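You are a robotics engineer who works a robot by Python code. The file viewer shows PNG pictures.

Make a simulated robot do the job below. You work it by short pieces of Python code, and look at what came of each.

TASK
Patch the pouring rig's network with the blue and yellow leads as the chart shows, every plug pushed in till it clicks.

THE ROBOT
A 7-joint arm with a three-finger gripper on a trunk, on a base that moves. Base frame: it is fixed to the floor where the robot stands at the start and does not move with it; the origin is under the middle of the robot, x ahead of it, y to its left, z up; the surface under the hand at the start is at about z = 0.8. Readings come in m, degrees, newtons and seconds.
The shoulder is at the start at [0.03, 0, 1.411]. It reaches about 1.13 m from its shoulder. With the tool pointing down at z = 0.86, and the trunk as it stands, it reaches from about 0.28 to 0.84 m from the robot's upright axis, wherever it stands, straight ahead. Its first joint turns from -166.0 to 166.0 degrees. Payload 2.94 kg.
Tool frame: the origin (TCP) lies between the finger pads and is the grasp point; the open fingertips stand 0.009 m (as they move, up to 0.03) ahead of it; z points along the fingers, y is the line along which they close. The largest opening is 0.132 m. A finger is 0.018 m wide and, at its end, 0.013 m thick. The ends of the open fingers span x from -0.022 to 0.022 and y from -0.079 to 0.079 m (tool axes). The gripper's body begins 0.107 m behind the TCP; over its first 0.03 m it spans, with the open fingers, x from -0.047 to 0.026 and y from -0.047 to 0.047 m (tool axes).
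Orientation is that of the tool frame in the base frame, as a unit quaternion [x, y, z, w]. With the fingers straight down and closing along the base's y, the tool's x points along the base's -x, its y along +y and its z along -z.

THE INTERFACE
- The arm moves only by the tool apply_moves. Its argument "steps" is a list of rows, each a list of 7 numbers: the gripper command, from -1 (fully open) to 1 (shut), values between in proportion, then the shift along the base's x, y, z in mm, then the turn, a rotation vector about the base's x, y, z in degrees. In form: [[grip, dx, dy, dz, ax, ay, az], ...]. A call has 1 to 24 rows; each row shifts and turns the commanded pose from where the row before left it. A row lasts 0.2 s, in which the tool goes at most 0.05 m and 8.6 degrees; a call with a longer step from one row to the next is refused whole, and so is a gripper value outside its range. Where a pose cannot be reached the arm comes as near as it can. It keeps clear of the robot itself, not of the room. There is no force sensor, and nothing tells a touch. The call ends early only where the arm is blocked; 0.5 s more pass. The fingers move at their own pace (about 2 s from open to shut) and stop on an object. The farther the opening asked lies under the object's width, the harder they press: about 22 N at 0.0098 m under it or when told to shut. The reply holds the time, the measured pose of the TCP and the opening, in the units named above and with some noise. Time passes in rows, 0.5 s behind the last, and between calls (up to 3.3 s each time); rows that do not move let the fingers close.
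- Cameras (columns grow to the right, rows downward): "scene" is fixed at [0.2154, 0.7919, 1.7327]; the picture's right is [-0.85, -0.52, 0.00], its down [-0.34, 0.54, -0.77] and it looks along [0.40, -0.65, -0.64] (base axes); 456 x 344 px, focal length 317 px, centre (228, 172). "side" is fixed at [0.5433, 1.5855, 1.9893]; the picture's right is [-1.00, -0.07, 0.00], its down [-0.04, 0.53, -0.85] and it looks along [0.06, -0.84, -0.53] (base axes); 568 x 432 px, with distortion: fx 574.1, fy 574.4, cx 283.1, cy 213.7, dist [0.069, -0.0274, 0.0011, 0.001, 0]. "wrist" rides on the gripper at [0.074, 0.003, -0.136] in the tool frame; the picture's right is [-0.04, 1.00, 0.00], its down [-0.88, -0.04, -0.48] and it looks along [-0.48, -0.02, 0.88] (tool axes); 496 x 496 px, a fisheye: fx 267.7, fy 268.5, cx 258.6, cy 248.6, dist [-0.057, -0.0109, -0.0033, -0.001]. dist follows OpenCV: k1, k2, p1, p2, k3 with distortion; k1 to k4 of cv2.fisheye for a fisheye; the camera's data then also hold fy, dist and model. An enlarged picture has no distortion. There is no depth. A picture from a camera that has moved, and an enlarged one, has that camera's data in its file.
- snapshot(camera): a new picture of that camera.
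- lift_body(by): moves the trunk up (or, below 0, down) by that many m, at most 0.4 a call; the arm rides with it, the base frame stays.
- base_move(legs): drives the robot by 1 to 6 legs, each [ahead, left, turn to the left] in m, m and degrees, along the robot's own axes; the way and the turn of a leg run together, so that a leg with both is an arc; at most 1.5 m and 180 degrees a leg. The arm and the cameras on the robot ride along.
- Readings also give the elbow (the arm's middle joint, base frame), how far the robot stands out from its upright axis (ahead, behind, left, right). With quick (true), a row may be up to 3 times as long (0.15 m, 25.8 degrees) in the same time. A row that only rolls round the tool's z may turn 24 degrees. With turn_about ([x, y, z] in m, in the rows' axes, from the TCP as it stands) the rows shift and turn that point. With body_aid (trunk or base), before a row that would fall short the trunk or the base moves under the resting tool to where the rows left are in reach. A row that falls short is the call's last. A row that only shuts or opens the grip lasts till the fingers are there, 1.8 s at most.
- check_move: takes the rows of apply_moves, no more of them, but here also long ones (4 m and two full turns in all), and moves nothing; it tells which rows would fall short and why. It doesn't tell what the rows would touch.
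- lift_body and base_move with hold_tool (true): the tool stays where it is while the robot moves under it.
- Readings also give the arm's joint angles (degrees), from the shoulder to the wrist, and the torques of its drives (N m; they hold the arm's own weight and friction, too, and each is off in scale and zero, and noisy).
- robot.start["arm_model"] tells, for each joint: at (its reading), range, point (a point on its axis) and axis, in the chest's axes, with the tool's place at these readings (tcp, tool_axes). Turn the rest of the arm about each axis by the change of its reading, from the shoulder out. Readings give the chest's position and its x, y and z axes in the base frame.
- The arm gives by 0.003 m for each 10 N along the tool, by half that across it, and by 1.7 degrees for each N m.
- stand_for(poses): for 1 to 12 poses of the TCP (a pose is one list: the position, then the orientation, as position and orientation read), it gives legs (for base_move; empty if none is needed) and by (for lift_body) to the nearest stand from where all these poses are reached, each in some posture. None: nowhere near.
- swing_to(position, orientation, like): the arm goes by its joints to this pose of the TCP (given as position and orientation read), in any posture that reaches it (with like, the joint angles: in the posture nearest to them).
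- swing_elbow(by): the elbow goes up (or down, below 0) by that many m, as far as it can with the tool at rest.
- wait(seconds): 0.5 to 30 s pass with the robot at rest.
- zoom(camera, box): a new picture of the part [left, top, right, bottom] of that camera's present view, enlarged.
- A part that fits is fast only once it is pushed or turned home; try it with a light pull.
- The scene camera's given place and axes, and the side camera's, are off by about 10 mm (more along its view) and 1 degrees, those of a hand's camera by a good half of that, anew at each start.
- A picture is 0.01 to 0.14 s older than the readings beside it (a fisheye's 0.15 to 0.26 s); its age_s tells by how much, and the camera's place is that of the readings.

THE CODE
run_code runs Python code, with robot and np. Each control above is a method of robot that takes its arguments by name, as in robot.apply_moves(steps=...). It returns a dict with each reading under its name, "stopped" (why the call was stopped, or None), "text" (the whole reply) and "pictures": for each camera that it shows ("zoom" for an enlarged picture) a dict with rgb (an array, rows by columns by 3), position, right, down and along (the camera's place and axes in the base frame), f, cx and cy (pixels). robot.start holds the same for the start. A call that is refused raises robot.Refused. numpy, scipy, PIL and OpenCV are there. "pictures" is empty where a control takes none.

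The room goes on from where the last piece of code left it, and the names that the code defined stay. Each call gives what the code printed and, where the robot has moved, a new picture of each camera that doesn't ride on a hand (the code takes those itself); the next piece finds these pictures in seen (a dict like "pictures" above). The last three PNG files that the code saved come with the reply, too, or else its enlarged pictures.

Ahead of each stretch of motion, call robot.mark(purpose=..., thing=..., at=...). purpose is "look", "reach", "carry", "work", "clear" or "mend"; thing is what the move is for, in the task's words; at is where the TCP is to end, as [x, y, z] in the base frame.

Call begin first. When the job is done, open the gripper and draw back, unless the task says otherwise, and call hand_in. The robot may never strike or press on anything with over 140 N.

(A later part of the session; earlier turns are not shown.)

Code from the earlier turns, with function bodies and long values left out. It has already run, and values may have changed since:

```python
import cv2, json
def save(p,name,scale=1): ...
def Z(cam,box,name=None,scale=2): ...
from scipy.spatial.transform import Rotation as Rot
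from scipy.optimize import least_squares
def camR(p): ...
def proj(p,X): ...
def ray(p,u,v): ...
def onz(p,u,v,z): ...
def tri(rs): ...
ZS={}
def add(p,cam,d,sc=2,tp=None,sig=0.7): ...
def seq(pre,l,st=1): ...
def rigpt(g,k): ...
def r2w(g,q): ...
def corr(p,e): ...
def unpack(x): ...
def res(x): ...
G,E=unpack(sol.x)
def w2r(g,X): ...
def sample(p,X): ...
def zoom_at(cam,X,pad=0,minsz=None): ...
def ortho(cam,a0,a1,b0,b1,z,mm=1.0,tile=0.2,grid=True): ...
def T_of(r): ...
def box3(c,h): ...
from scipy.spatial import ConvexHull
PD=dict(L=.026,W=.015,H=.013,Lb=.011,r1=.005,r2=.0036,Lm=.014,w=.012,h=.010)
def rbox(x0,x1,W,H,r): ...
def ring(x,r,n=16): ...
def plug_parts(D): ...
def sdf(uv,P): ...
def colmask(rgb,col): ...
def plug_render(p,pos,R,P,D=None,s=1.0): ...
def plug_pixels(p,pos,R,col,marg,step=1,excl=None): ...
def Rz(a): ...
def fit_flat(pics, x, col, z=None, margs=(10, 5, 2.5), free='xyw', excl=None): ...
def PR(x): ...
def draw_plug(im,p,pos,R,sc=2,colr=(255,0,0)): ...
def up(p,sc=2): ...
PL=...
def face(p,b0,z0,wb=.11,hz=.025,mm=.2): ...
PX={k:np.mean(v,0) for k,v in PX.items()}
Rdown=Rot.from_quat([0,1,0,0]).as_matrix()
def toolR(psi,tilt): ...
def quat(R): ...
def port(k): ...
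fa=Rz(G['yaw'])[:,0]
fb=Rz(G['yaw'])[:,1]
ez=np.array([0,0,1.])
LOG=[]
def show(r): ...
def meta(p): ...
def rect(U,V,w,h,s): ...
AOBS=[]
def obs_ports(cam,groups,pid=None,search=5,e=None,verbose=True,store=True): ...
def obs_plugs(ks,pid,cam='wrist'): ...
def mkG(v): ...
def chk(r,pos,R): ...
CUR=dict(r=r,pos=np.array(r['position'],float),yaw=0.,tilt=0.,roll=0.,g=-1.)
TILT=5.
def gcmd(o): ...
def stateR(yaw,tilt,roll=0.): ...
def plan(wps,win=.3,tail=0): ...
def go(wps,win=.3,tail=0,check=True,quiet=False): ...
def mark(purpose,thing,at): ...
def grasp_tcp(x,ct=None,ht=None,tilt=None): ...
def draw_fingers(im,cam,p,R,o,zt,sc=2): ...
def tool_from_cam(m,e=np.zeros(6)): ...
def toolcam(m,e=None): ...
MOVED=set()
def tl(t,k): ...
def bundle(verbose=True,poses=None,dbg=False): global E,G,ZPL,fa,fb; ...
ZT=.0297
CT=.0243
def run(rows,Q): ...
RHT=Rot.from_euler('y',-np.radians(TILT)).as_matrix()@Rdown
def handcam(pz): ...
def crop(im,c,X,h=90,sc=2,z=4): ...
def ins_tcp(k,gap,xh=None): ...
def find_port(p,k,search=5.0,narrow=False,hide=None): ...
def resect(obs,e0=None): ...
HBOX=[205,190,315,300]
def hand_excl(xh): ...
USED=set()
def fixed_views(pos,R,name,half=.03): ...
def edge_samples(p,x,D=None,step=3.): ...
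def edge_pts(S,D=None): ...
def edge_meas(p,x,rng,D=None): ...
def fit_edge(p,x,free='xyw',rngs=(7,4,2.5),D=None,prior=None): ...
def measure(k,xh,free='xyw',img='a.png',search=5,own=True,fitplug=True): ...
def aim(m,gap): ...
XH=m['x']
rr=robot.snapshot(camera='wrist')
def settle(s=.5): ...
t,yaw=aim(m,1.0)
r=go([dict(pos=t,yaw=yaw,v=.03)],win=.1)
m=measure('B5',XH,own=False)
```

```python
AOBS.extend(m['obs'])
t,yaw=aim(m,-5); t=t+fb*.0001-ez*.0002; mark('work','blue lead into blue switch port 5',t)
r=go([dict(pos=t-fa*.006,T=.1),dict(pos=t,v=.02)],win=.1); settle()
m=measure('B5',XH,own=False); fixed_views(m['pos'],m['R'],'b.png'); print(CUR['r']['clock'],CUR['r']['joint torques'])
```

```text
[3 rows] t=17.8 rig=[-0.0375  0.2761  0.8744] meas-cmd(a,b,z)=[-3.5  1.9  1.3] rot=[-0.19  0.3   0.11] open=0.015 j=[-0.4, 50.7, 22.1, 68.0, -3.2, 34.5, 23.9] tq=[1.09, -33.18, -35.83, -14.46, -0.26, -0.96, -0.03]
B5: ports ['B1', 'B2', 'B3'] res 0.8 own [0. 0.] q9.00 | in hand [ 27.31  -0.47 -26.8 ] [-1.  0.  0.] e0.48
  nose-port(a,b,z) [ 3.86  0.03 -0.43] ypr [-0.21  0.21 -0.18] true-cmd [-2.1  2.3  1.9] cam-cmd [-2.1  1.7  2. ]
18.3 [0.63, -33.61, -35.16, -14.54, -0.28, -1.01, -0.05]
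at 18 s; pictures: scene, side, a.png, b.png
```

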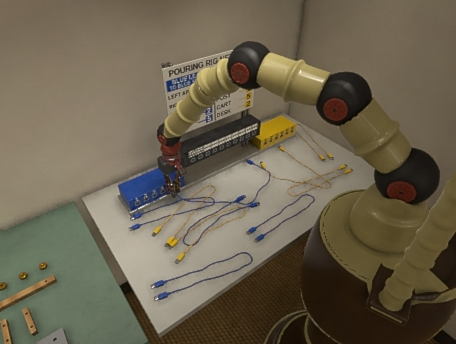

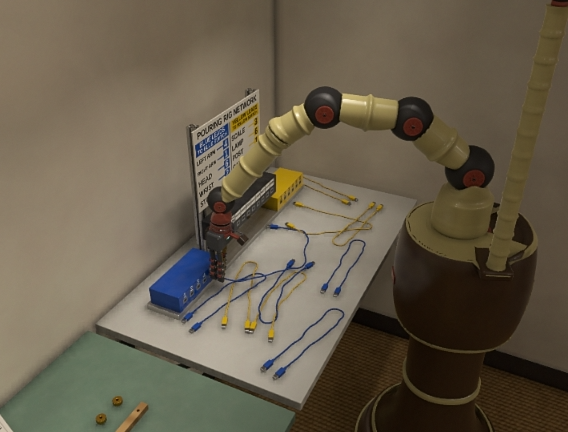

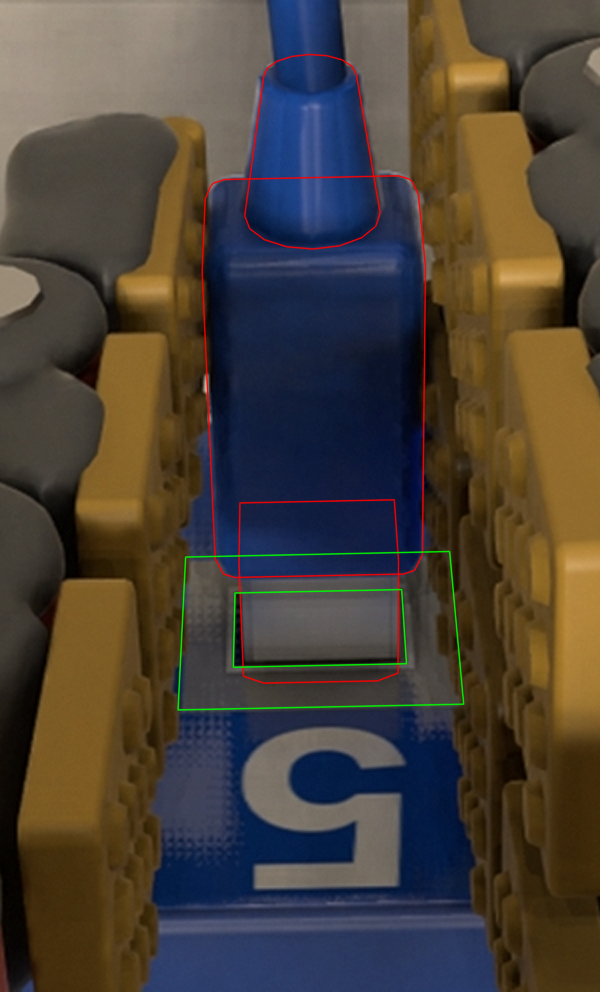

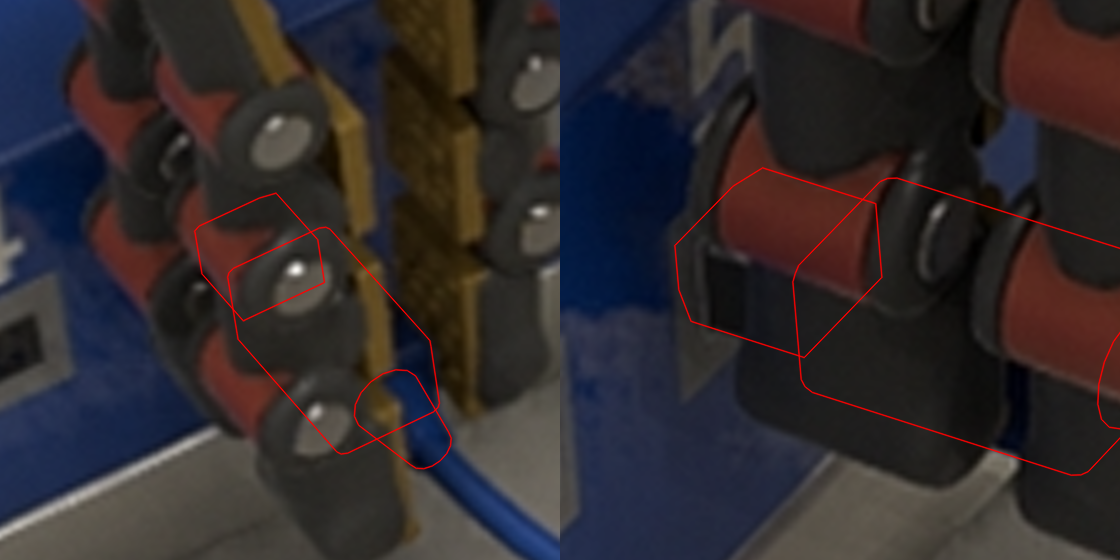

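```python
t=CUR['pos']+fa*.0105; mark('work','blue lead into blue switch port 5',t)
r=go([dict(pos=t,v=.02)],win=.1); settle()
m=measure('B5',XH,own=False); fixed_views(m['pos'],m['R'],'b.png'); print(CUR['r']['clock'],CUR['r']['joint torques'])
```

```text
[4 rows] t=19.3 rig=[-0.0287  0.2762  0.875 ] meas-cmd(a,b,z)=[-5.2  2.1  1.9] rot=[-0.08  0.32  0.11] open=0.015 j=[0.0, 52.2, 21.2, 66.1, -2.7, 36.0, 23.0] tq=[4.22, -33.32, -35.61, -15.57, -1.05, -2.67, 0.15]
B5: ports ['B2', 'B3'] res 0.2 own [0. 0.] q9.00 | in hand [ 27.55  -0.49 -26.8 ] [-1.3  0.   0. ] e0.43
  nose-port(a,b,z) [12.49 -0.49 -0.15] ypr [-0.41  0.44 -0.17] true-cmd [-4.1  1.9  2.3] cam-cmd [-3.8  3.2  3.6]
19.8 [3.22, -33.31, -35.77, -16.07, -1.0, -2.46, 0.05]
at 20 s; pictures: scene, side, a.png, b.png
```

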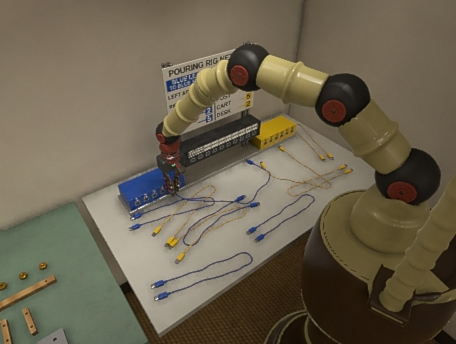

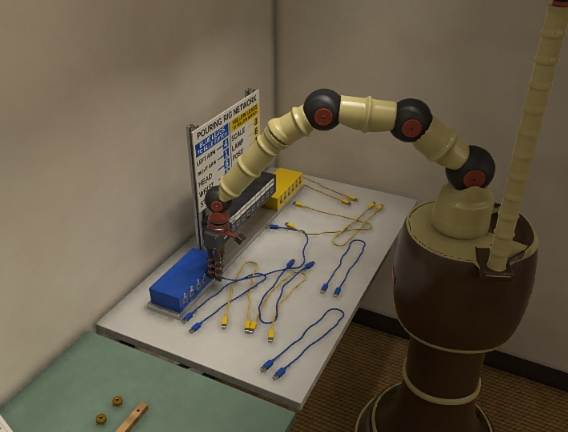

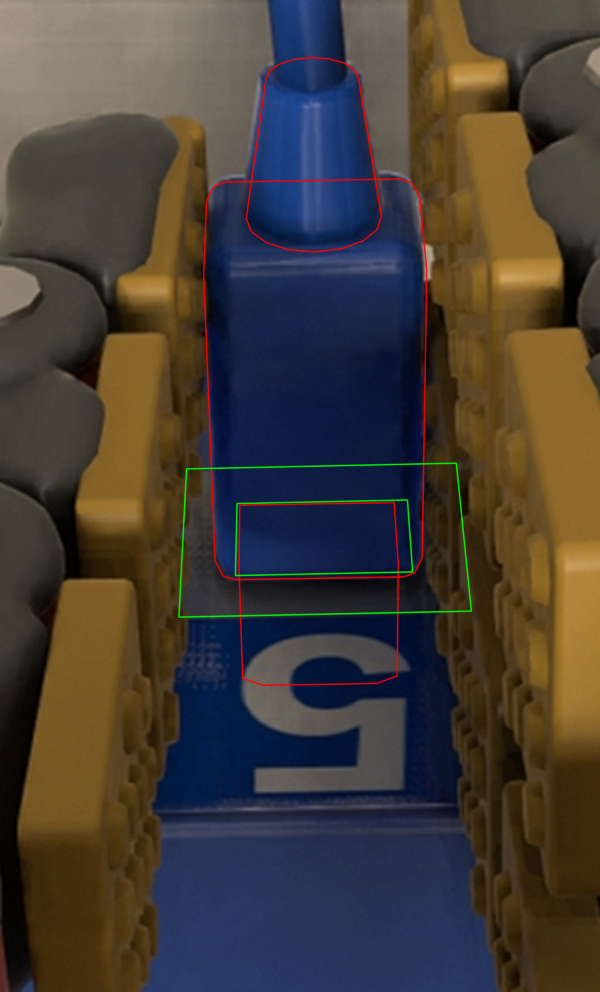

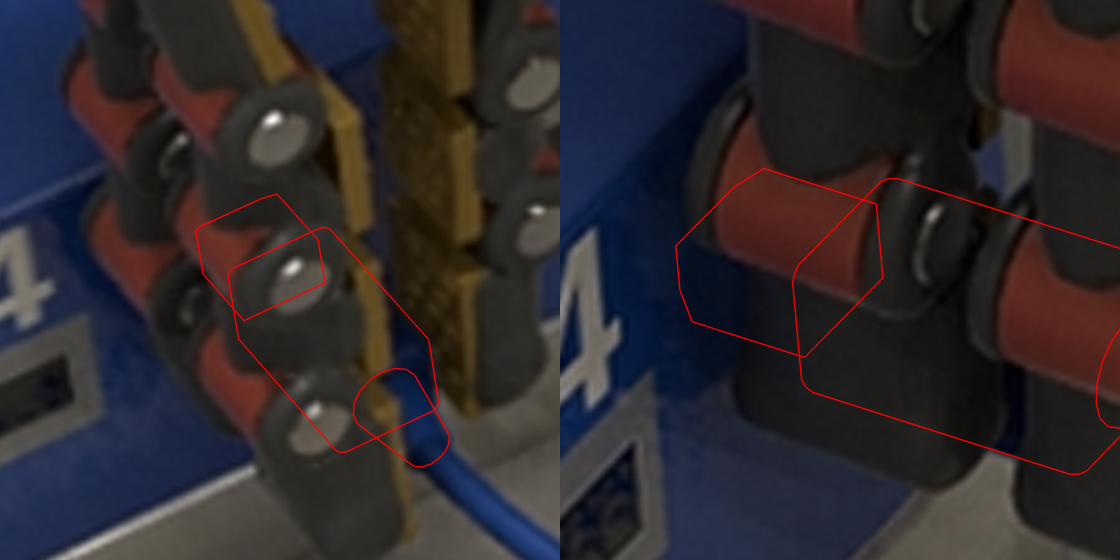

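```python
t=CUR['pos']+fa*.003; mark('work','blue lead into blue switch port 5',t)
r=go([dict(pos=t,v=.015)],win=.1); settle()
m=measure('B5',XH,own=False,free='xywp'); print(CUR['r']['clock'],CUR['r']['joint torques'])
```

```text
[2 rows] t=20.2 rig=[-0.0286  0.2761  0.8749] meas-cmd(a,b,z)=[-8.1  2.   1.8] rot=[-0.13  0.55  0.22] open=0.015 j=[0.1, 52.5, 21.1, 65.8, -2.6, 36.3, 22.7] tq=[5.45, -34.31, -37.85, -18.0, -1.34, -4.01, 0.07]
B5: ports ['B2', 'B3'] res 0.3 own [0. 0.] q9.00 | in hand [ 28.51  -0.45 -26.8 ] [-1.1 -7.9  0. ] e0.54
  nose-port(a,b,z) [13.62 -0.27  1.07] ypr [-0.2  -7.14 -0.12] true-cmd [-6.7  1.9  2. ] cam-cmd [-6.4  3.2  2.8]
20.7 [5.03, -33.24, -38.12, -19.02, -1.45, -3.93, 0.06]
at 21 s; pictures: scene, side, a.png
```

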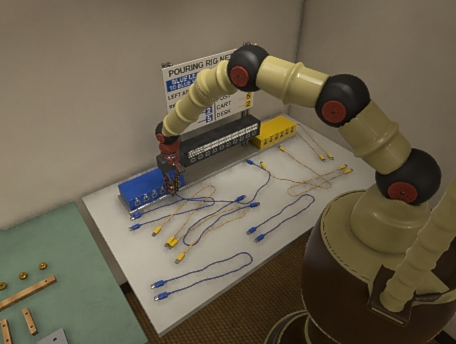

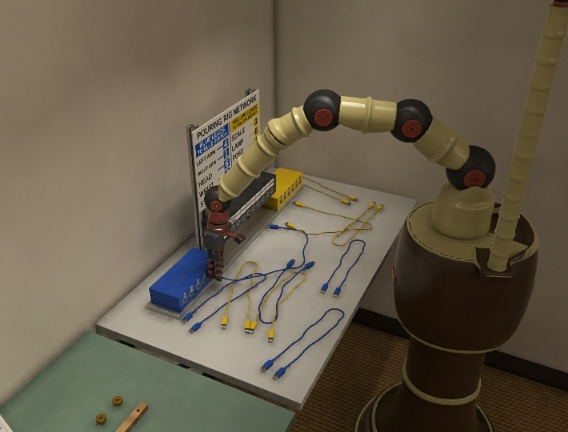

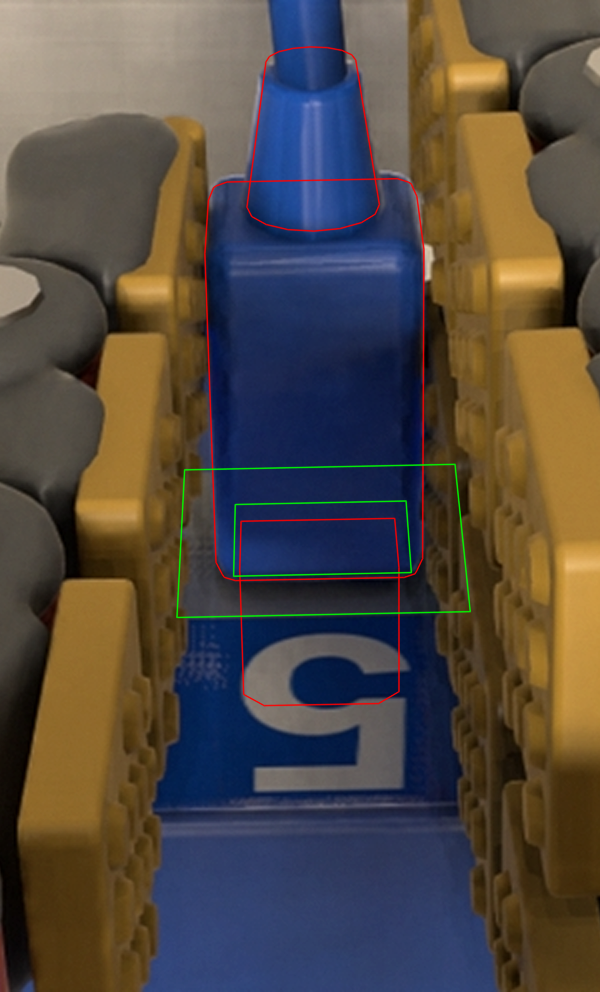

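```python
t=CUR['pos']-fa*.0084; mark('work','blue lead in blue switch port 5: light pull',t)
r=go([dict(pos=t,v=.025)],win=.1); settle()
m=measure('B5',XH,own=False); print(CUR['r']['clock'],CUR['r']['joint torques'])
save(zoom_at('side',box3(r2w(G,[-.08,-.14,.81]),.085)),'b.png',2);save(zoom_at('scene',box3(r2w(G,[-.08,-.14,.81]),.085)),'c.png',2)
```

```text
[3 rows] t=22.0 rig=[-0.0291  0.2762  0.8745] meas-cmd(a,b,z)=[-0.1  2.1  1.4] rot=[-0.1  -0.15  0.11] open=0.015 j=[-0.2, 51.2, 21.8, 67.1, -3.3, 34.7, 23.7] tq=[-2.88, -33.19, -31.09, -10.18, 0.44, 1.86, 0.01]
B5: ports ['B2', 'B3'] res 0.2 own [0. 0.] q9.00 | in hand [ 27.6   -0.49 -26.8 ] [-1.3  0.   0. ] e0.42
  nose-port(a,b,z) [12.57 -0.45 -0.47] ypr [-0.48 -0.16 -0.05] true-cmd [1.  1.9 1.6] cam-cmd [1.  0.6 2.6]
22.5 [-2.6, -33.76, -30.43, -8.93, 0.48, 1.83, 0.1]
at 23 s; pictures: scene, side, a.png, b.png, c.png
```

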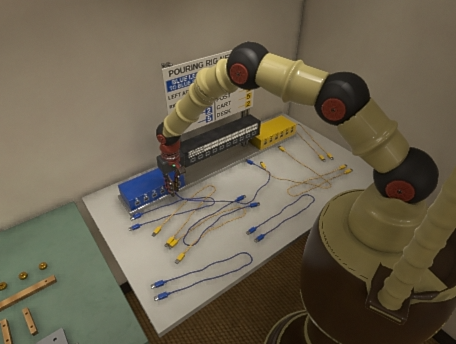

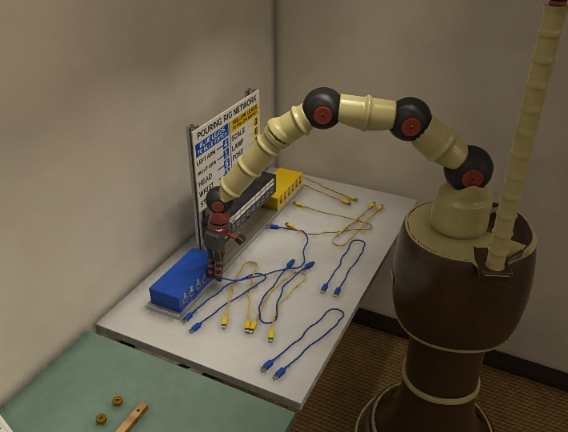

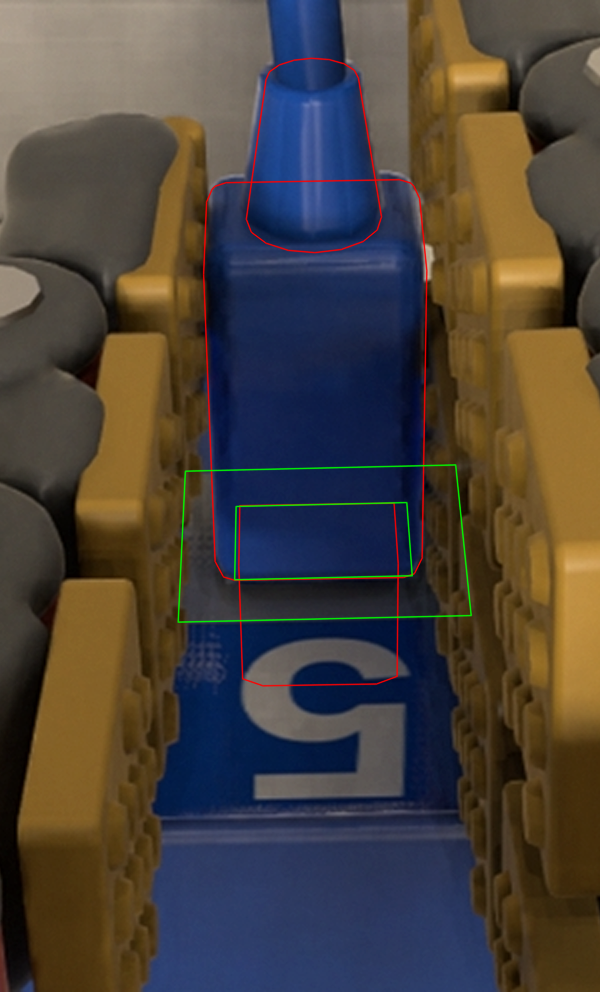

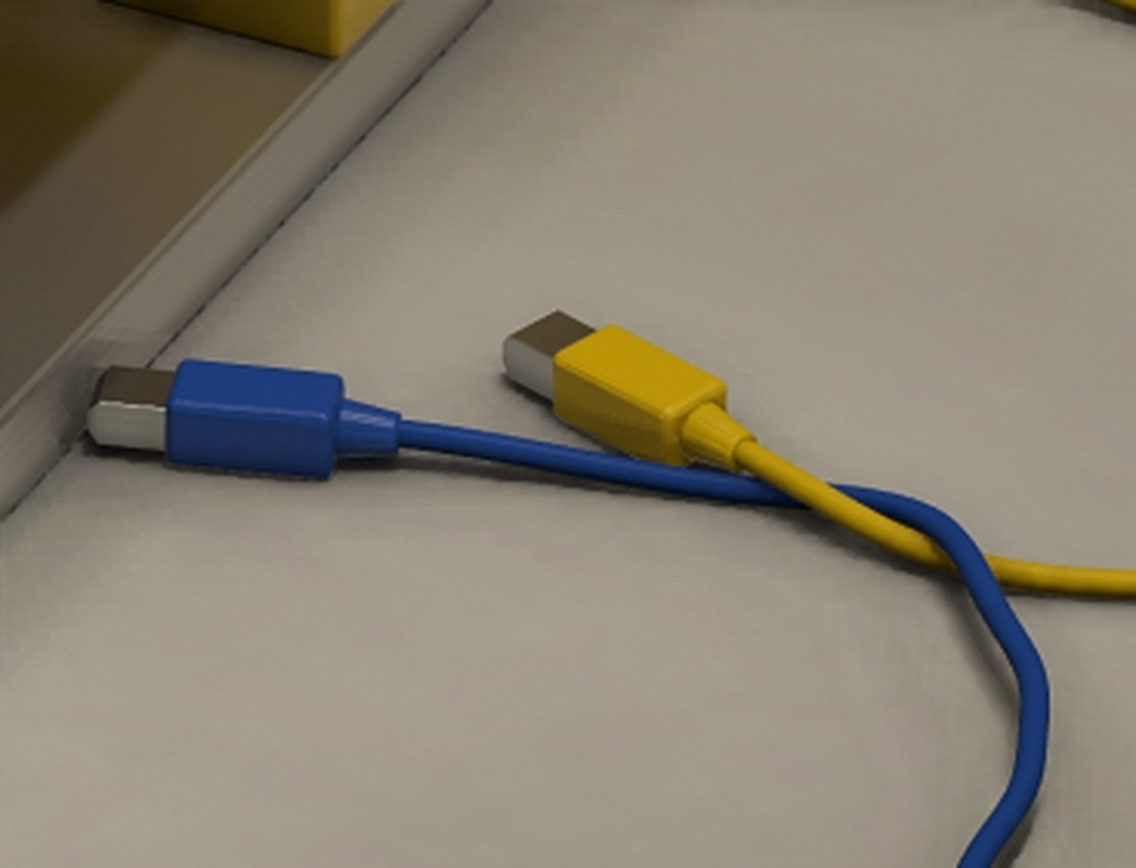

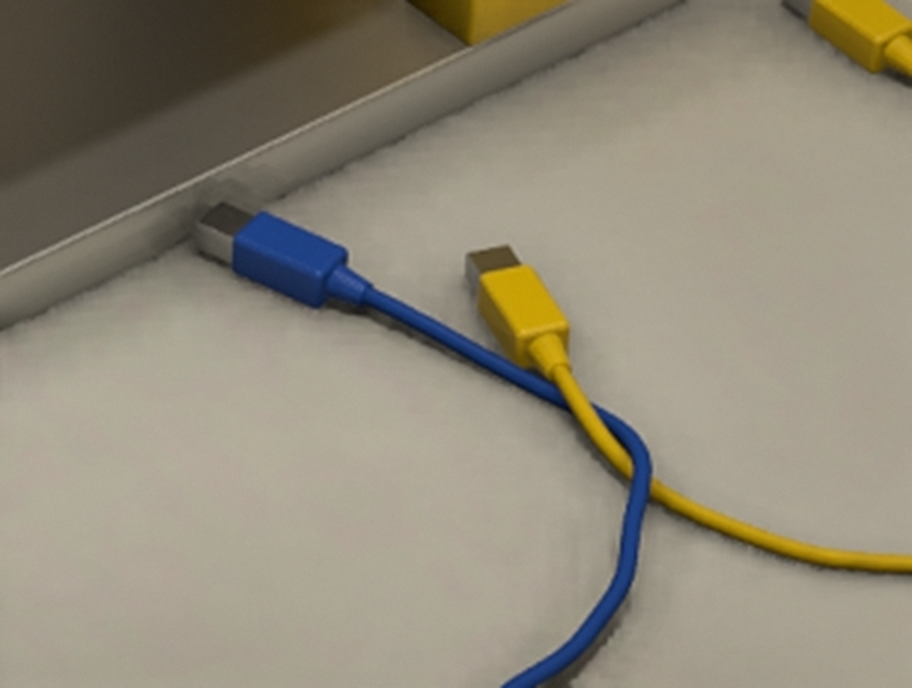

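```python
USED.add('B5'); MOVED|={'7b','8a'}
def locate(k,a,b,h,cams=('scene','side'),margs=(12,6,2.5),free='xyw',roll=0,img=None):
    x=np.r_[r2w(G,[a,b,ZPL]),G['yaw']+np.radians(h),0,np.radians(roll)]; c=x[:3]+Rz(x[3])@[-.012,0,0]
    pics=[corr(zoom_at(cam,box3(c,.04),minsz=70),E[cam]) for cam in cams]
    x,e=fit_flat(pics,x,PL[k][0],margs=margs); 
    if free!='xyw': x,e=fit_flat(pics,x,PL[k][0],margs=(2.5,),free=free)
    print(k,w2r(G,x[:3]).round(4),'hd %.1f p %.1f r %.1f e %.2f'%(np.degrees(x[3]-G['yaw']),np.degrees(x[4]),np.degrees(x[5]),e)); PX[k]=x
    if img: save(np.hstack([crop(draw_plug(up(p,4),p,*PR(x),sc=4),p,c,h=280,sc=4,z=1) for p in pics]),img)
    return x
locate('7b',-.015,-.121,15,img='a.png'); locate('8a',-.068,-.163,-22,img='b.png',free='xyzwpr'); locate('8a',-.068,-.163,-22)
def footprint(im,x,a1,b1,mm,o=.028,tilt=5):
    for s0,s1,sg in[(-.022,-.004,1),(.004,.022,1),(-.009,.009,-1)]:
        P=np.array([[-CT-s0,sg*o/2,0],[-CT-s1,sg*o/2,0],[-CT-s1,sg*(o/2+.013),0],[-CT-s0,sg*(o/2+.013),0]])
        q=w2r(G,x[:3]+P@Rz(x[3]).T); uv=np.c_[b1-q[:,1],a1-q[:,0]]*1000/mm
        cv2.polylines(im,[np.round(uv*16).astype(np.int32)],True,(0,255,0),1,cv2.LINE_AA,4)
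    return im
def topview(k,name,cam='scene',o=.028,h=.08):
    q=w2r(G,PX[k][:3]+Rz(PX[k][3])@[-.025,0,0]); im=ortho(cam,q[0]-h,q[0]+h,q[1]-h,q[1]+h,ZPL-.003,mm=.25,grid=False); im=footprint(im,PX[k],q[0]+h,q[1]+h,.25,o)
    if name: save(im,name)
    return im
topview('8a','c.png')
```

```text
7b [-0.0139 -0.1209  0.805 ] hd 15.7 p 0.0 r 0.0 e 0.13
8a [-0.0682 -0.1635  0.8042] hd -22.0 p 3.1 r 10.8 e 0.18
8a [-0.0681 -0.1632  0.805 ] hd -20.0 p 0.0 r 0.0 e 0.22
at 23 s; pictures: a.png, b.png, c.png
```

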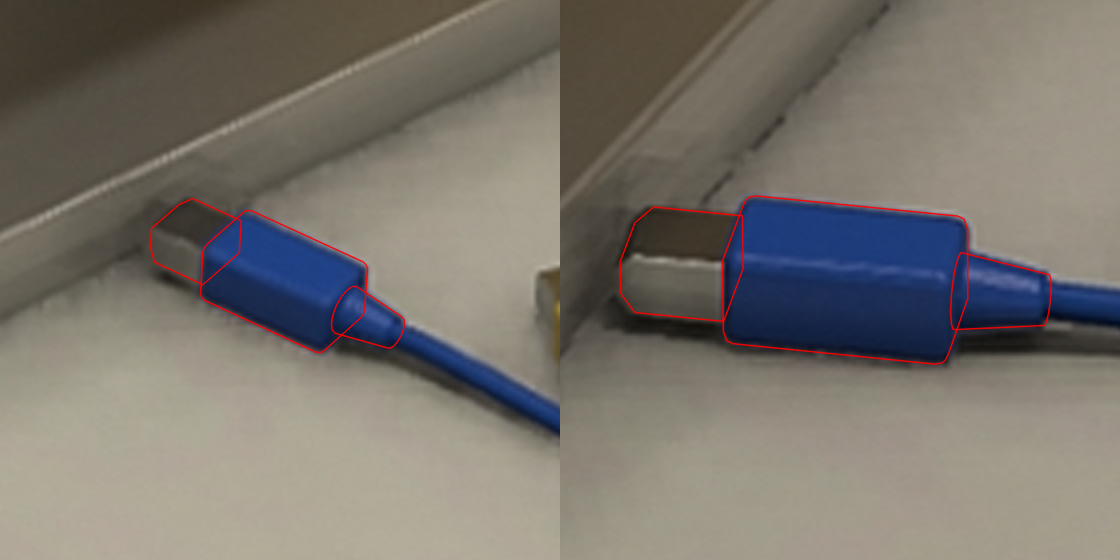

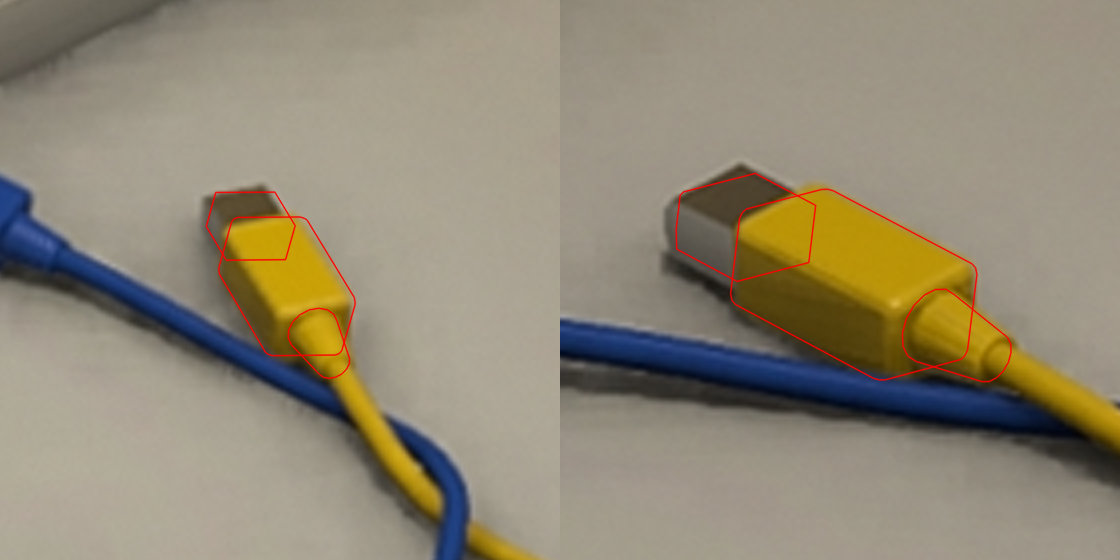

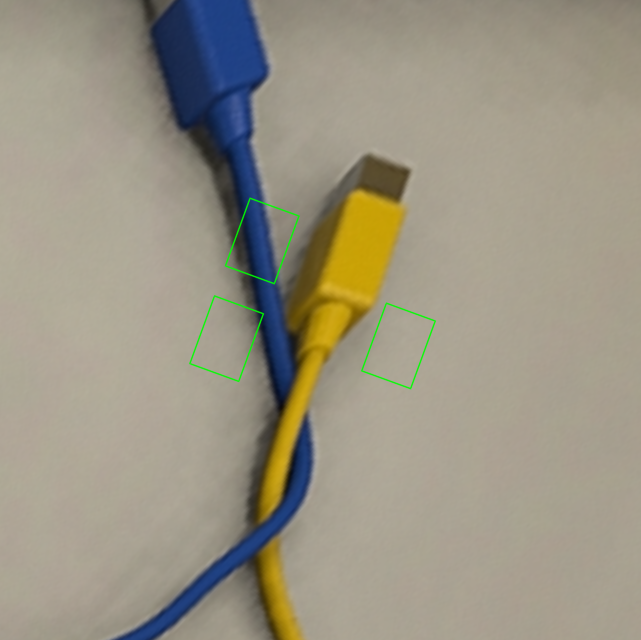

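```python
_es_rear=edge_samples
def edge_samples(p,x,D=None,step=3.):
    pos,R=PR(x); parts=plug_parts(D or PD)[:4]; uvs=[proj(p,pos+q@R.T) for q in parts]; out=[]
    cv_=R.T@(np.array(p['position'])-pos); front=cv_[0]>0; rear=cv_[0]<-PD['L']
    for j in range(3):
        hv=ConvexHull(uvs[j]).vertices; c=uvs[j][hv].mean(0); eqs=[ConvexHull(u).equations for u in uvs]; sd=lambda i,u:(eqs[i][:,:2]@u+eqs[i][:,2]).max()
        for a,b in zip(hv,np.roll(hv,-1)):
            d=uvs[j][b]-uvs[j][a]; L=np.linalg.norm(d)
            if L<1.5: continue
            n=np.array([d[1],-d[0]])/L
            if n@(uvs[j][a]-c)<0: n=-n
            k=max(1,int(L/step))
            for t in (np.arange(k)+.5)/k:
                u=uvs[j][a]+d*t; q=parts[j][a]*(1-t)+parts[j][b]*t
                if j==0 and (sd(1,u)<2 or (front and sd(2,u)<1)): continue
                if j==1 and (sd(3,u)<3 or q[0]>-PD['L']-.0005 or (not rear and sd(0,u)<1)): continue
                if j==2 and not front and sd(0,u)<2: continue
                out.append((j,a,b,t,n[0],n[1]))
    return np.array(out)
def fit_edges(ps,x,free='xyw',rngs=(7,4,2.5)):
    x=np.array(x,float); idx=['xyzwpr'.index(c) for c in free]; sc=np.array([.001,.001,.001,.02,.02,.02])[idx]
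    for rng in rngs:
        dat=[(p,)+edge_meas(p,x,rng) for p in ps]
        def f(y):
            xx=x.copy(); xx[idx]+=y*sc; pos,R=PR(xx); return np.concatenate([w*((proj(p,pos+Q@R.T)-U)*N).sum(1) for p,S,Q,N,U,w in dat])
        s=least_squares(f,np.zeros(len(idx)),loss='cauchy',f_scale=rng*.2); x[idx]+=s.x*sc
    w=np.concatenate([d[-1] for d in dat]); return x,float(np.sum(w*(np.abs(s.fun)<.8))/len(w))
x=PX['8a']; c=x[:3]+Rz(x[3])@[-.012,0,0]; pics=[corr(zoom_at(cam,box3(c,.04),minsz=70),E[cam]) for cam in('scene','side')]; ims=[]
for roll in (0,90):
    x0_=x.copy(); x0_[5]=np.radians(roll); x0_[2]=ZPL+(.0012 if roll else 0); x0_[3]-=.03
    x1,e=fit_edges(pics,x0_,rngs=(7,5,4,2.5)); x2,e2=fit_edges(pics,x1,'xyzwpr',rngs=(4,2.5)); print(roll,w2r(G,x1[:3]),np.degrees(x1[3]-G['yaw']),e,'| free',w2r(G,x2[:3]),np.degrees(x2[3:]-[G['yaw'],0,0]),e2)
    ims.append(np.hstack([crop(draw_plug(up(p,4),p,*PR(x1),sc=4),p,c,h=240,sc=4,z=1) for p in pics]))
save(np.vstack(ims),'a.png')
```

```text
0 [-0.0683 -0.162   0.805 ] -18.647815447384687 0.625 | free [-0.068  -0.1625  0.8046] [-18.6318   0.2066   1.122 ] 0.5803571428571429
90 [-0.0698 -0.159   0.8062] -15.86656142051562 0.5392506649298258 | free [-0.0683 -0.1608  0.8048] [-13.2187  -1.7989  87.9466] 0.6610169491525424
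at 23 s; pictures: a.png
```

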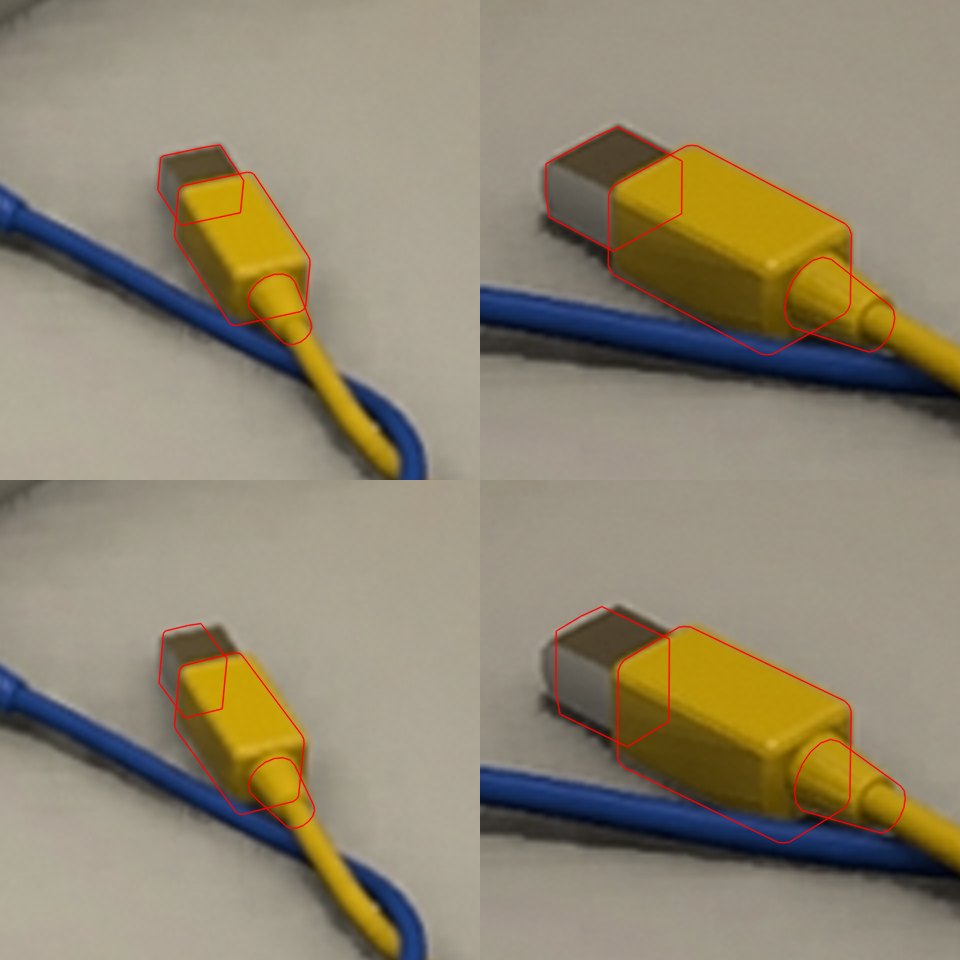

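```python
PX['8a'],_=fit_edges(pics,PX['8a'],rngs=(7,5,4,2.5))
OFFR=np.array([-.0007,.0022,.0019]); OFF=Rz(G['yaw'])@OFFR
CT=.0247; OPEN=.028; ZERO=[0,0,0,0,0,0]
def set_tilt(t):
    global TILT,RHT
    TILT=t; RHT=Rot.from_euler('y',-np.radians(TILT)).as_matrix()@Rdown
def near_yaw(y,ref=None):
    ref=G['yaw'] if ref is None else ref
    return ref+(y-ref+np.pi)%(2*np.pi)-np.pi
def cmdcam(pz):
    """camera placed by the commanded pose plus the known offset"""
    q=dict(toolcam(pz)); R=stateR(CUR['yaw'],CUR['tilt'],CUR['roll']); q['position']=CUR['pos']+OFF+R@q['position']; q['right'],q['down'],q['along']=(R@camR(q)).T; return q
def rigp(a,b,z): return r2w(G,[a,b,z])
def release(thing,o=OPEN):
    mark('clear',thing,CUR['pos']+OFF); g=gcmd(o)
    r=robot.apply_moves(steps=[[g]+ZERO]); CUR.update(r=r,g=g); LOG.append(r); print('released',r['opening'],r['clock'],r['joint torques'])
release('blue lead')
x=PX['8a']; g=grasp_tcp(x,ht=.004); mark('reach','yellow lead',g); gc=g-OFF; q0=w2r(G,CUR['pos']); q1=w2r(G,gc)
r=go([dict(pos=rigp(q0[0]-.004,q0[1],q0[2]+.03),v=.1),dict(pos=rigp(-.085,q0[1]-.02,.94),v=.18),dict(pos=rigp(q1[0],q1[1]+.03,.92),yaw=near_yaw(x[3])),dict(pos=gc+[0,0,.035],v=.13)]); settle()
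def look_plug(k,img='a.png',o=OPEN):
    x=PX[k]; c=x[:3]+Rz(x[3])@[-.015,0,0]; pz=cmdcam(zoom_at('wrist',box3(c,.04),minsz=90)); x1,e=fit_edges([pz],x,rngs=(10,6,4,2.5)); x2,e2=fit_edges([pz],x1,'xyzw',rngs=(3,2.5))
    print(k,'shift in plug axes',(Rz(x[3]).T@(x1-x)[:3]*1e3).round(2),'dyaw %.2f e %.2f'%(np.degrees(x1[3]-x[3]),e),'mono dz %.2f'%((x2[2]-x[2])*1e3))
    im=draw_plug(np.clip(up(pz)*1.3,0,255).astype(np.uint8),pz,*PR(x1)); save(draw_fingers(im,pz,grasp_tcp(x1),stateR(x1[3],TILT),o,ZT),img); return x1
x1=look_plug('8a'); save(zoom_at('scene',box3(port('B5')-fa*.02,.07)),'b.png',2)
```

```text
released 0.0281 24.1 [-0.3, -33.1, -33.72, -12.62, 0.11, 0.08, -0.04]
[16 rows] t=28.5 rig=[-0.0951 -0.155   0.8657] meas-cmd(a,b,z)=[-1.6  0.5  0.4] rot=[0.1  0.   0.28] open=0.0281 j=[37.1, 41.3, 28.1, 82.1, -0.2, 23.2, 3.2] tq=[-0.45, -30.71, -30.49, -9.68, 0.13, -0.09, -0.07]
8a shift in plug axes [0.52 0.9  0.  ] dyaw -1.50 e 0.75 mono dz 0.18
at 29 s; pictures: scene, side, a.png, b.png
```

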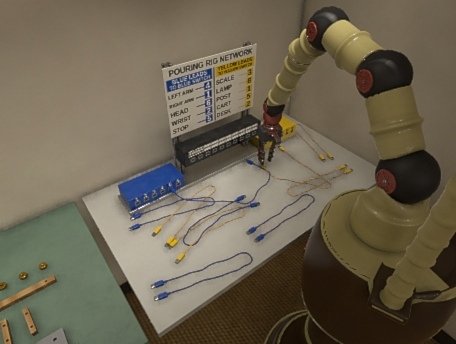

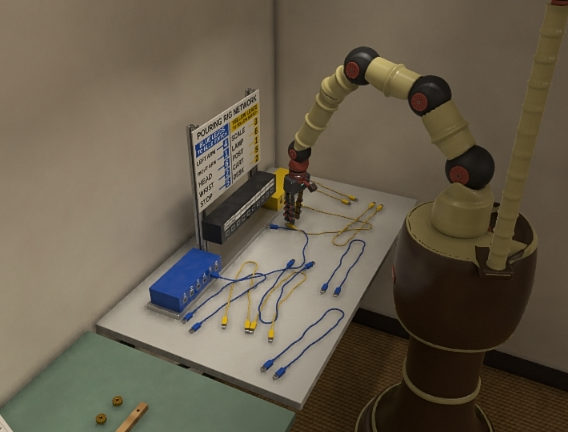

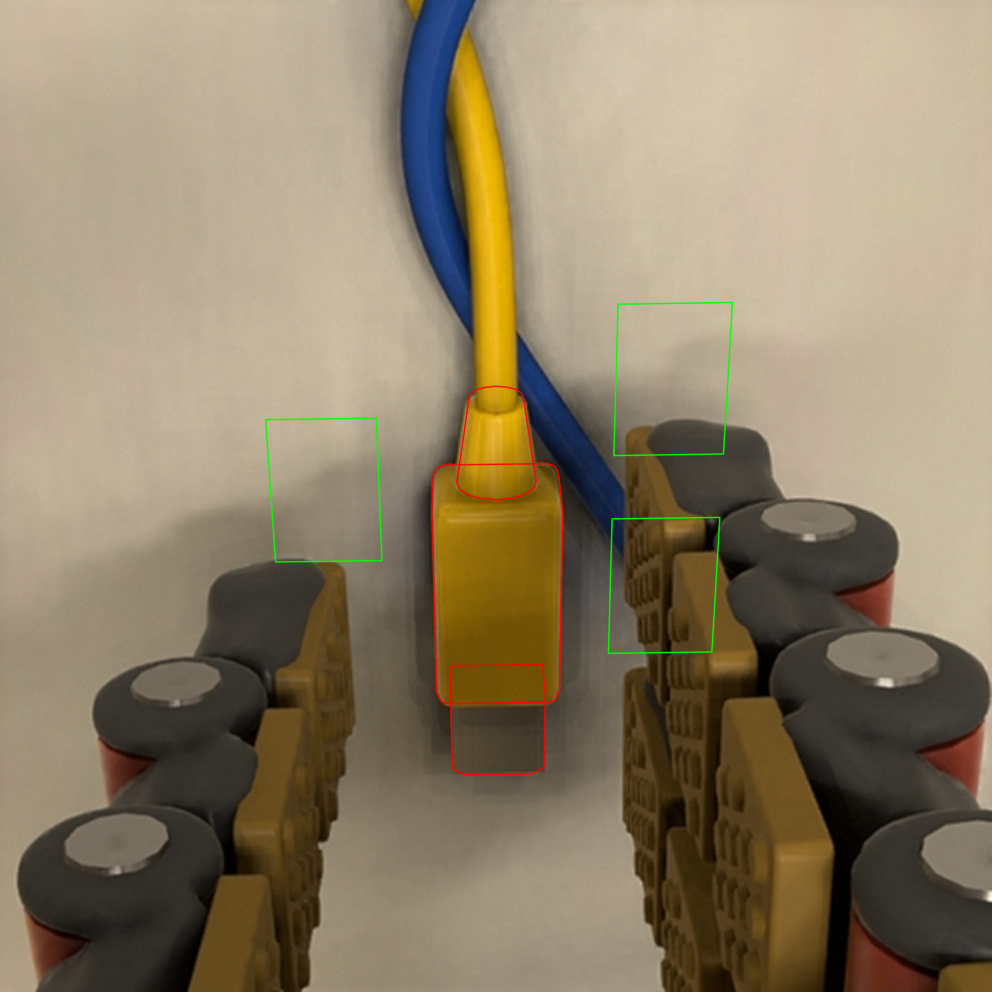

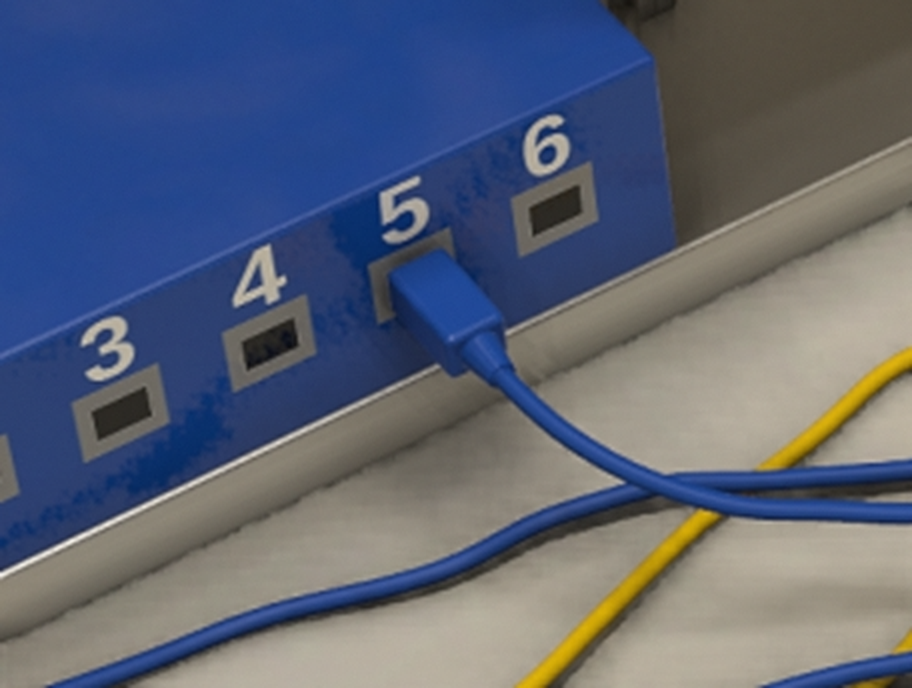

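```python
def grab(k,x,ht=None,thing=None,pre=[],img='a.png'):
    global XH
    MOVED.add(k); PX[k]=x
    g=grasp_tcp(x,ht=ht); mark('reach',thing or ('blue lead' if PL[k][0]=='b' else 'yellow lead'),g); gc=g-OFF; yaw=near_yaw(x[3],pre[-1]['yaw'] if pre and 'yaw' in pre[-1] else CUR['yaw'])
    rows,Q=plan(pre+[dict(pos=gc+[0,0,.010],yaw=yaw,tilt=TILT,v=.1),dict(pos=gc,v=.045)])
    assert len(rows)<24
    t=robot.check_move(steps=rows)['text']; assert 'every row is in reach' in t,t
    r=run(rows+[[1.]+ZERO],Q)
    xh=np.r_[Rz(x[3]).T@(x[:3]-g),0,0,0]
    hc=handcam(robot.zoom(camera='wrist',box=HBOX)['pictures']['zoom']); x1,e=fit_edge(hc,xh,rngs=(12,7,4,2.5)); x2,e2=fit_edge(hc,x1,'xyzw',rngs=(3,2.5)); x3,e3=fit_edge(hc,x2,'xyzwp',rngs=(3,2.5))
    print('expected',(xh[:3]*1e3).round(2),'fit',(x1[:3]*1e3).round(2),np.degrees(x1[3]).round(2),round(e,2),'| mono',(x2[:3]*1e3).round(2),round(e2,2),'| +pitch',(x3[:3]*1e3).round(2),np.degrees(x3[4]).round(1))
    XH=x1; ZS['hand']=hc
    if img: save(draw_plug(np.clip(up(hc)*1.5,0,255).astype(np.uint8),hc,*PR(x1))[:,200:800],img)
grab('8a',x1,ht=.004)
tp=CUR['pos']+OFF; fixed_views(tp+Rz(CUR['yaw'])@XH[:3],Rz(CUR['yaw']+XH[3]),'b.png')
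```

```text
[5 rows] t=31.3 rig=[-0.0956 -0.1528  0.8334] meas-cmd=[-3.2  1.4  3.1] open=0.0153 tq=[-0.24, -29.02, -29.9, -9.9, -0.15, -0.06, 0.03] stop=None
expected [ 27.29  -0.   -27.24] fit [ 28.    -0.46 -27.24] -1.01 0.69 | mono [ 27.28  -0.46 -26.36] 0.74 | +pitch [ 27.28  -0.46 -26.36] 0.0
at 31 s; pictures: scene, side, a.png, b.png
```

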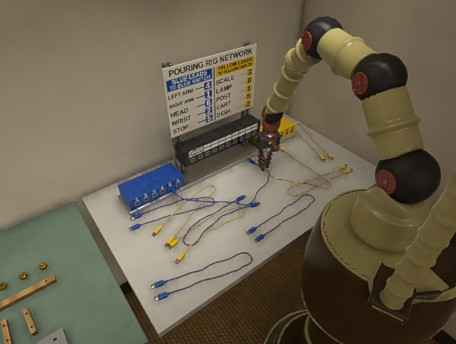

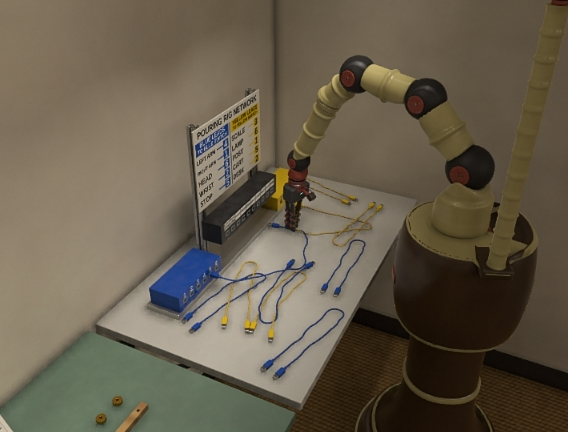

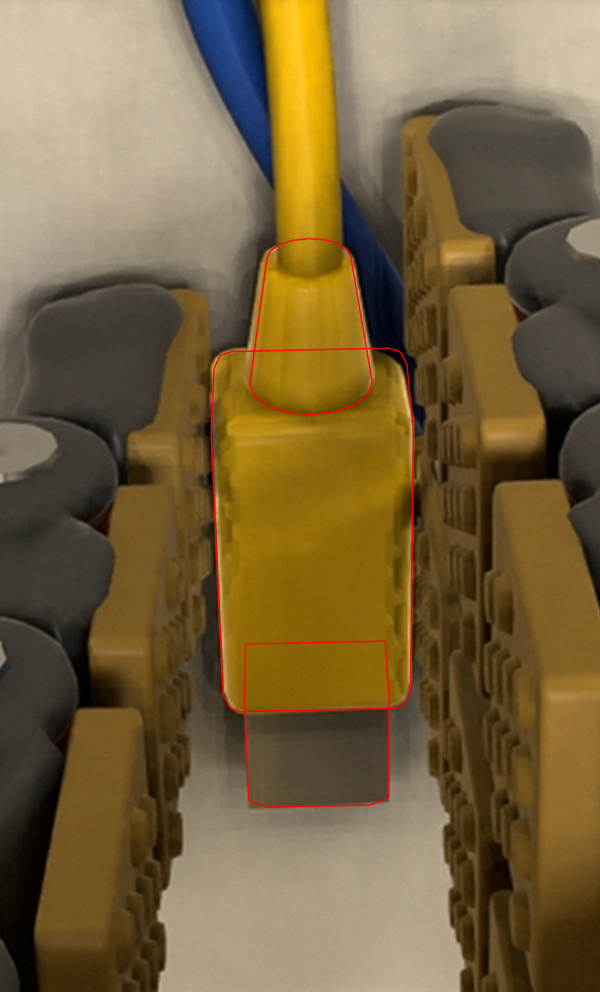

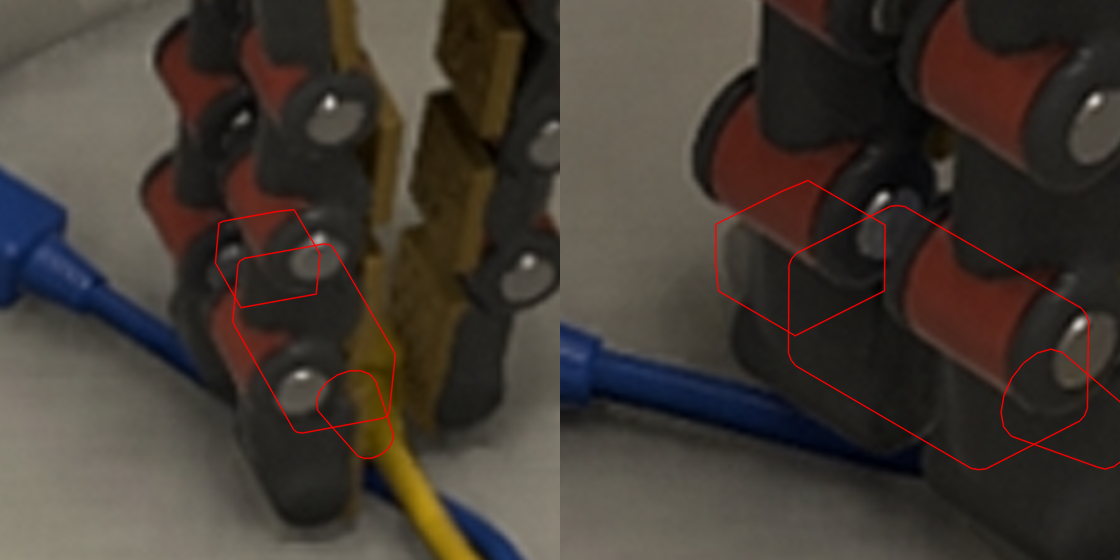

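```python
AM=robot.start['arm_model']
def jac(r,tip=np.array([0,0,.027])):
    q=np.radians(np.array(r['joint angles'])-AM['at']); R=np.eye(3); t=np.zeros(3); ax=[];pt=[]
    for a,p,d in zip(np.array(AM['axis']),np.array(AM['point']),q):
        ax.append(R@a); pt.append(R@p+t); Rj=Rot.from_rotvec(a/np.linalg.norm(a)*d).as_matrix(); t=t+R@(p-Rj@p); R=R@Rj
    e=R@(np.array(AM['tcp'])+np.array(AM['tool_axes']).T@tip)+t; C=np.array(r['chest axes']).T
    return np.array([C@np.cross(a,e-p) for a,p in zip(ax,pt)])
def force(r,r0):
    """force of the hand on the plug in rig axes, from the change of the drive torques"""
    sg=np.array([.4,.6,.6,.6,.08,.1,.08]); J=jac(r); d=np.array(r['joint torques'])-np.array(r0['joint torques'])
    return Rz(G['yaw']).T@np.linalg.lstsq(J/sg[:,None],d/sg,rcond=None)[0]
r0=[r for r in LOG if r['clock']==16.9][0]
for r in LOG:
    if 17<r['clock']<25: print(r['clock'],force(r,r0).round(1))
XH[2]=-.0268; XH,_=fit_edge(ZS['hand'],XH)
NAMES=dict(zip([f'P{i}' for i in range(1,11)],['LEFT ARM','RIGHT ARM','HEAD','WRIST','STOP','SCALE','LAMP','POST','CART','DESK']))
def pname(k): return NAMES[k]+' port' if k[0]=='P' else ('blue' if k[0]=='B' else 'yellow')+' switch port '+k[1:]
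def lname(k): return 'blue lead' if k[0]=='B' or (k[0]=='P' and int(k[1:])<=5) else 'yellow lead'
def carry(k,via,gap=.006,back=.025,drop=0.):
    t,yaw=ins_tcp(k,gap); mark('carry',f'{lname(k)} to {pname(k)}',t); t=t-OFF
    for w in via:
        if w.get('yaw')=='end': w['yaw']=yaw
    go(via+[dict(pos=t-fa*back+ez*drop,yaw=yaw,v=.15),dict(pos=t,v=.07)]); settle()
    return measure(k,XH)
p0=CUR['pos']
m=carry('P6',[dict(pos=p0+[0,0,.02]+fb*.005,v=.08),dict(pos=rigp(-.085,-.08,.89),v=.13)])
fixed_views(m['pos'],m['R'],'b.png'); save(zoom_at('side',box3(rigp(-.12,-.1,.85),.13)),'c.png',2)
```

```text
17.8 [ 4.5 -0.4 -1.6]
18.3 [ 4.5 -0.2 -1.7]
19.3 [11.8 -2.2 -6.4]
19.8 [10.9 -1.8 -5.5]
20.2 [16.7 -2.  -7.5]
20.7 [16.7 -2.2 -7.7]
22.0 [-6.8  0.1  3.1]
22.5 [-6.9  0.   2.9]
24.1 [ 0.2  0.1 -0.2]
[11 rows] t=34.0 rig=[-0.0476 -0.0191  0.9641] meas-cmd(a,b,z)=[-1.9  1.2  0.9] rot=[0.06 0.12 0.23] open=0.0153 j=[24.6, 35.1, 24.3, 82.1, 0.7, 33.4, -4.6] tq=[-1.27, -30.1, -31.94, -11.91, -0.11, -0.1, 0.07]
P6: ports ['P1', 'P2', 'P3', 'P4', 'P8', 'P9', 'P10'] res 1.2 own [-0.03 -0.17] q0.61 | in hand [ 27.69  -0.46 -26.8 ] [-1.2  0.   0. ] e0.44
  nose-port(a,b,z) [-6.38 -0.15 -0.46] ypr [-0.02  0.32 -0.05] true-cmd [-1.   2.   1.7] cam-cmd [-0.3  2.2  1.8]
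at 34 s; pictures: scene, side, a.png, b.png, c.png
```

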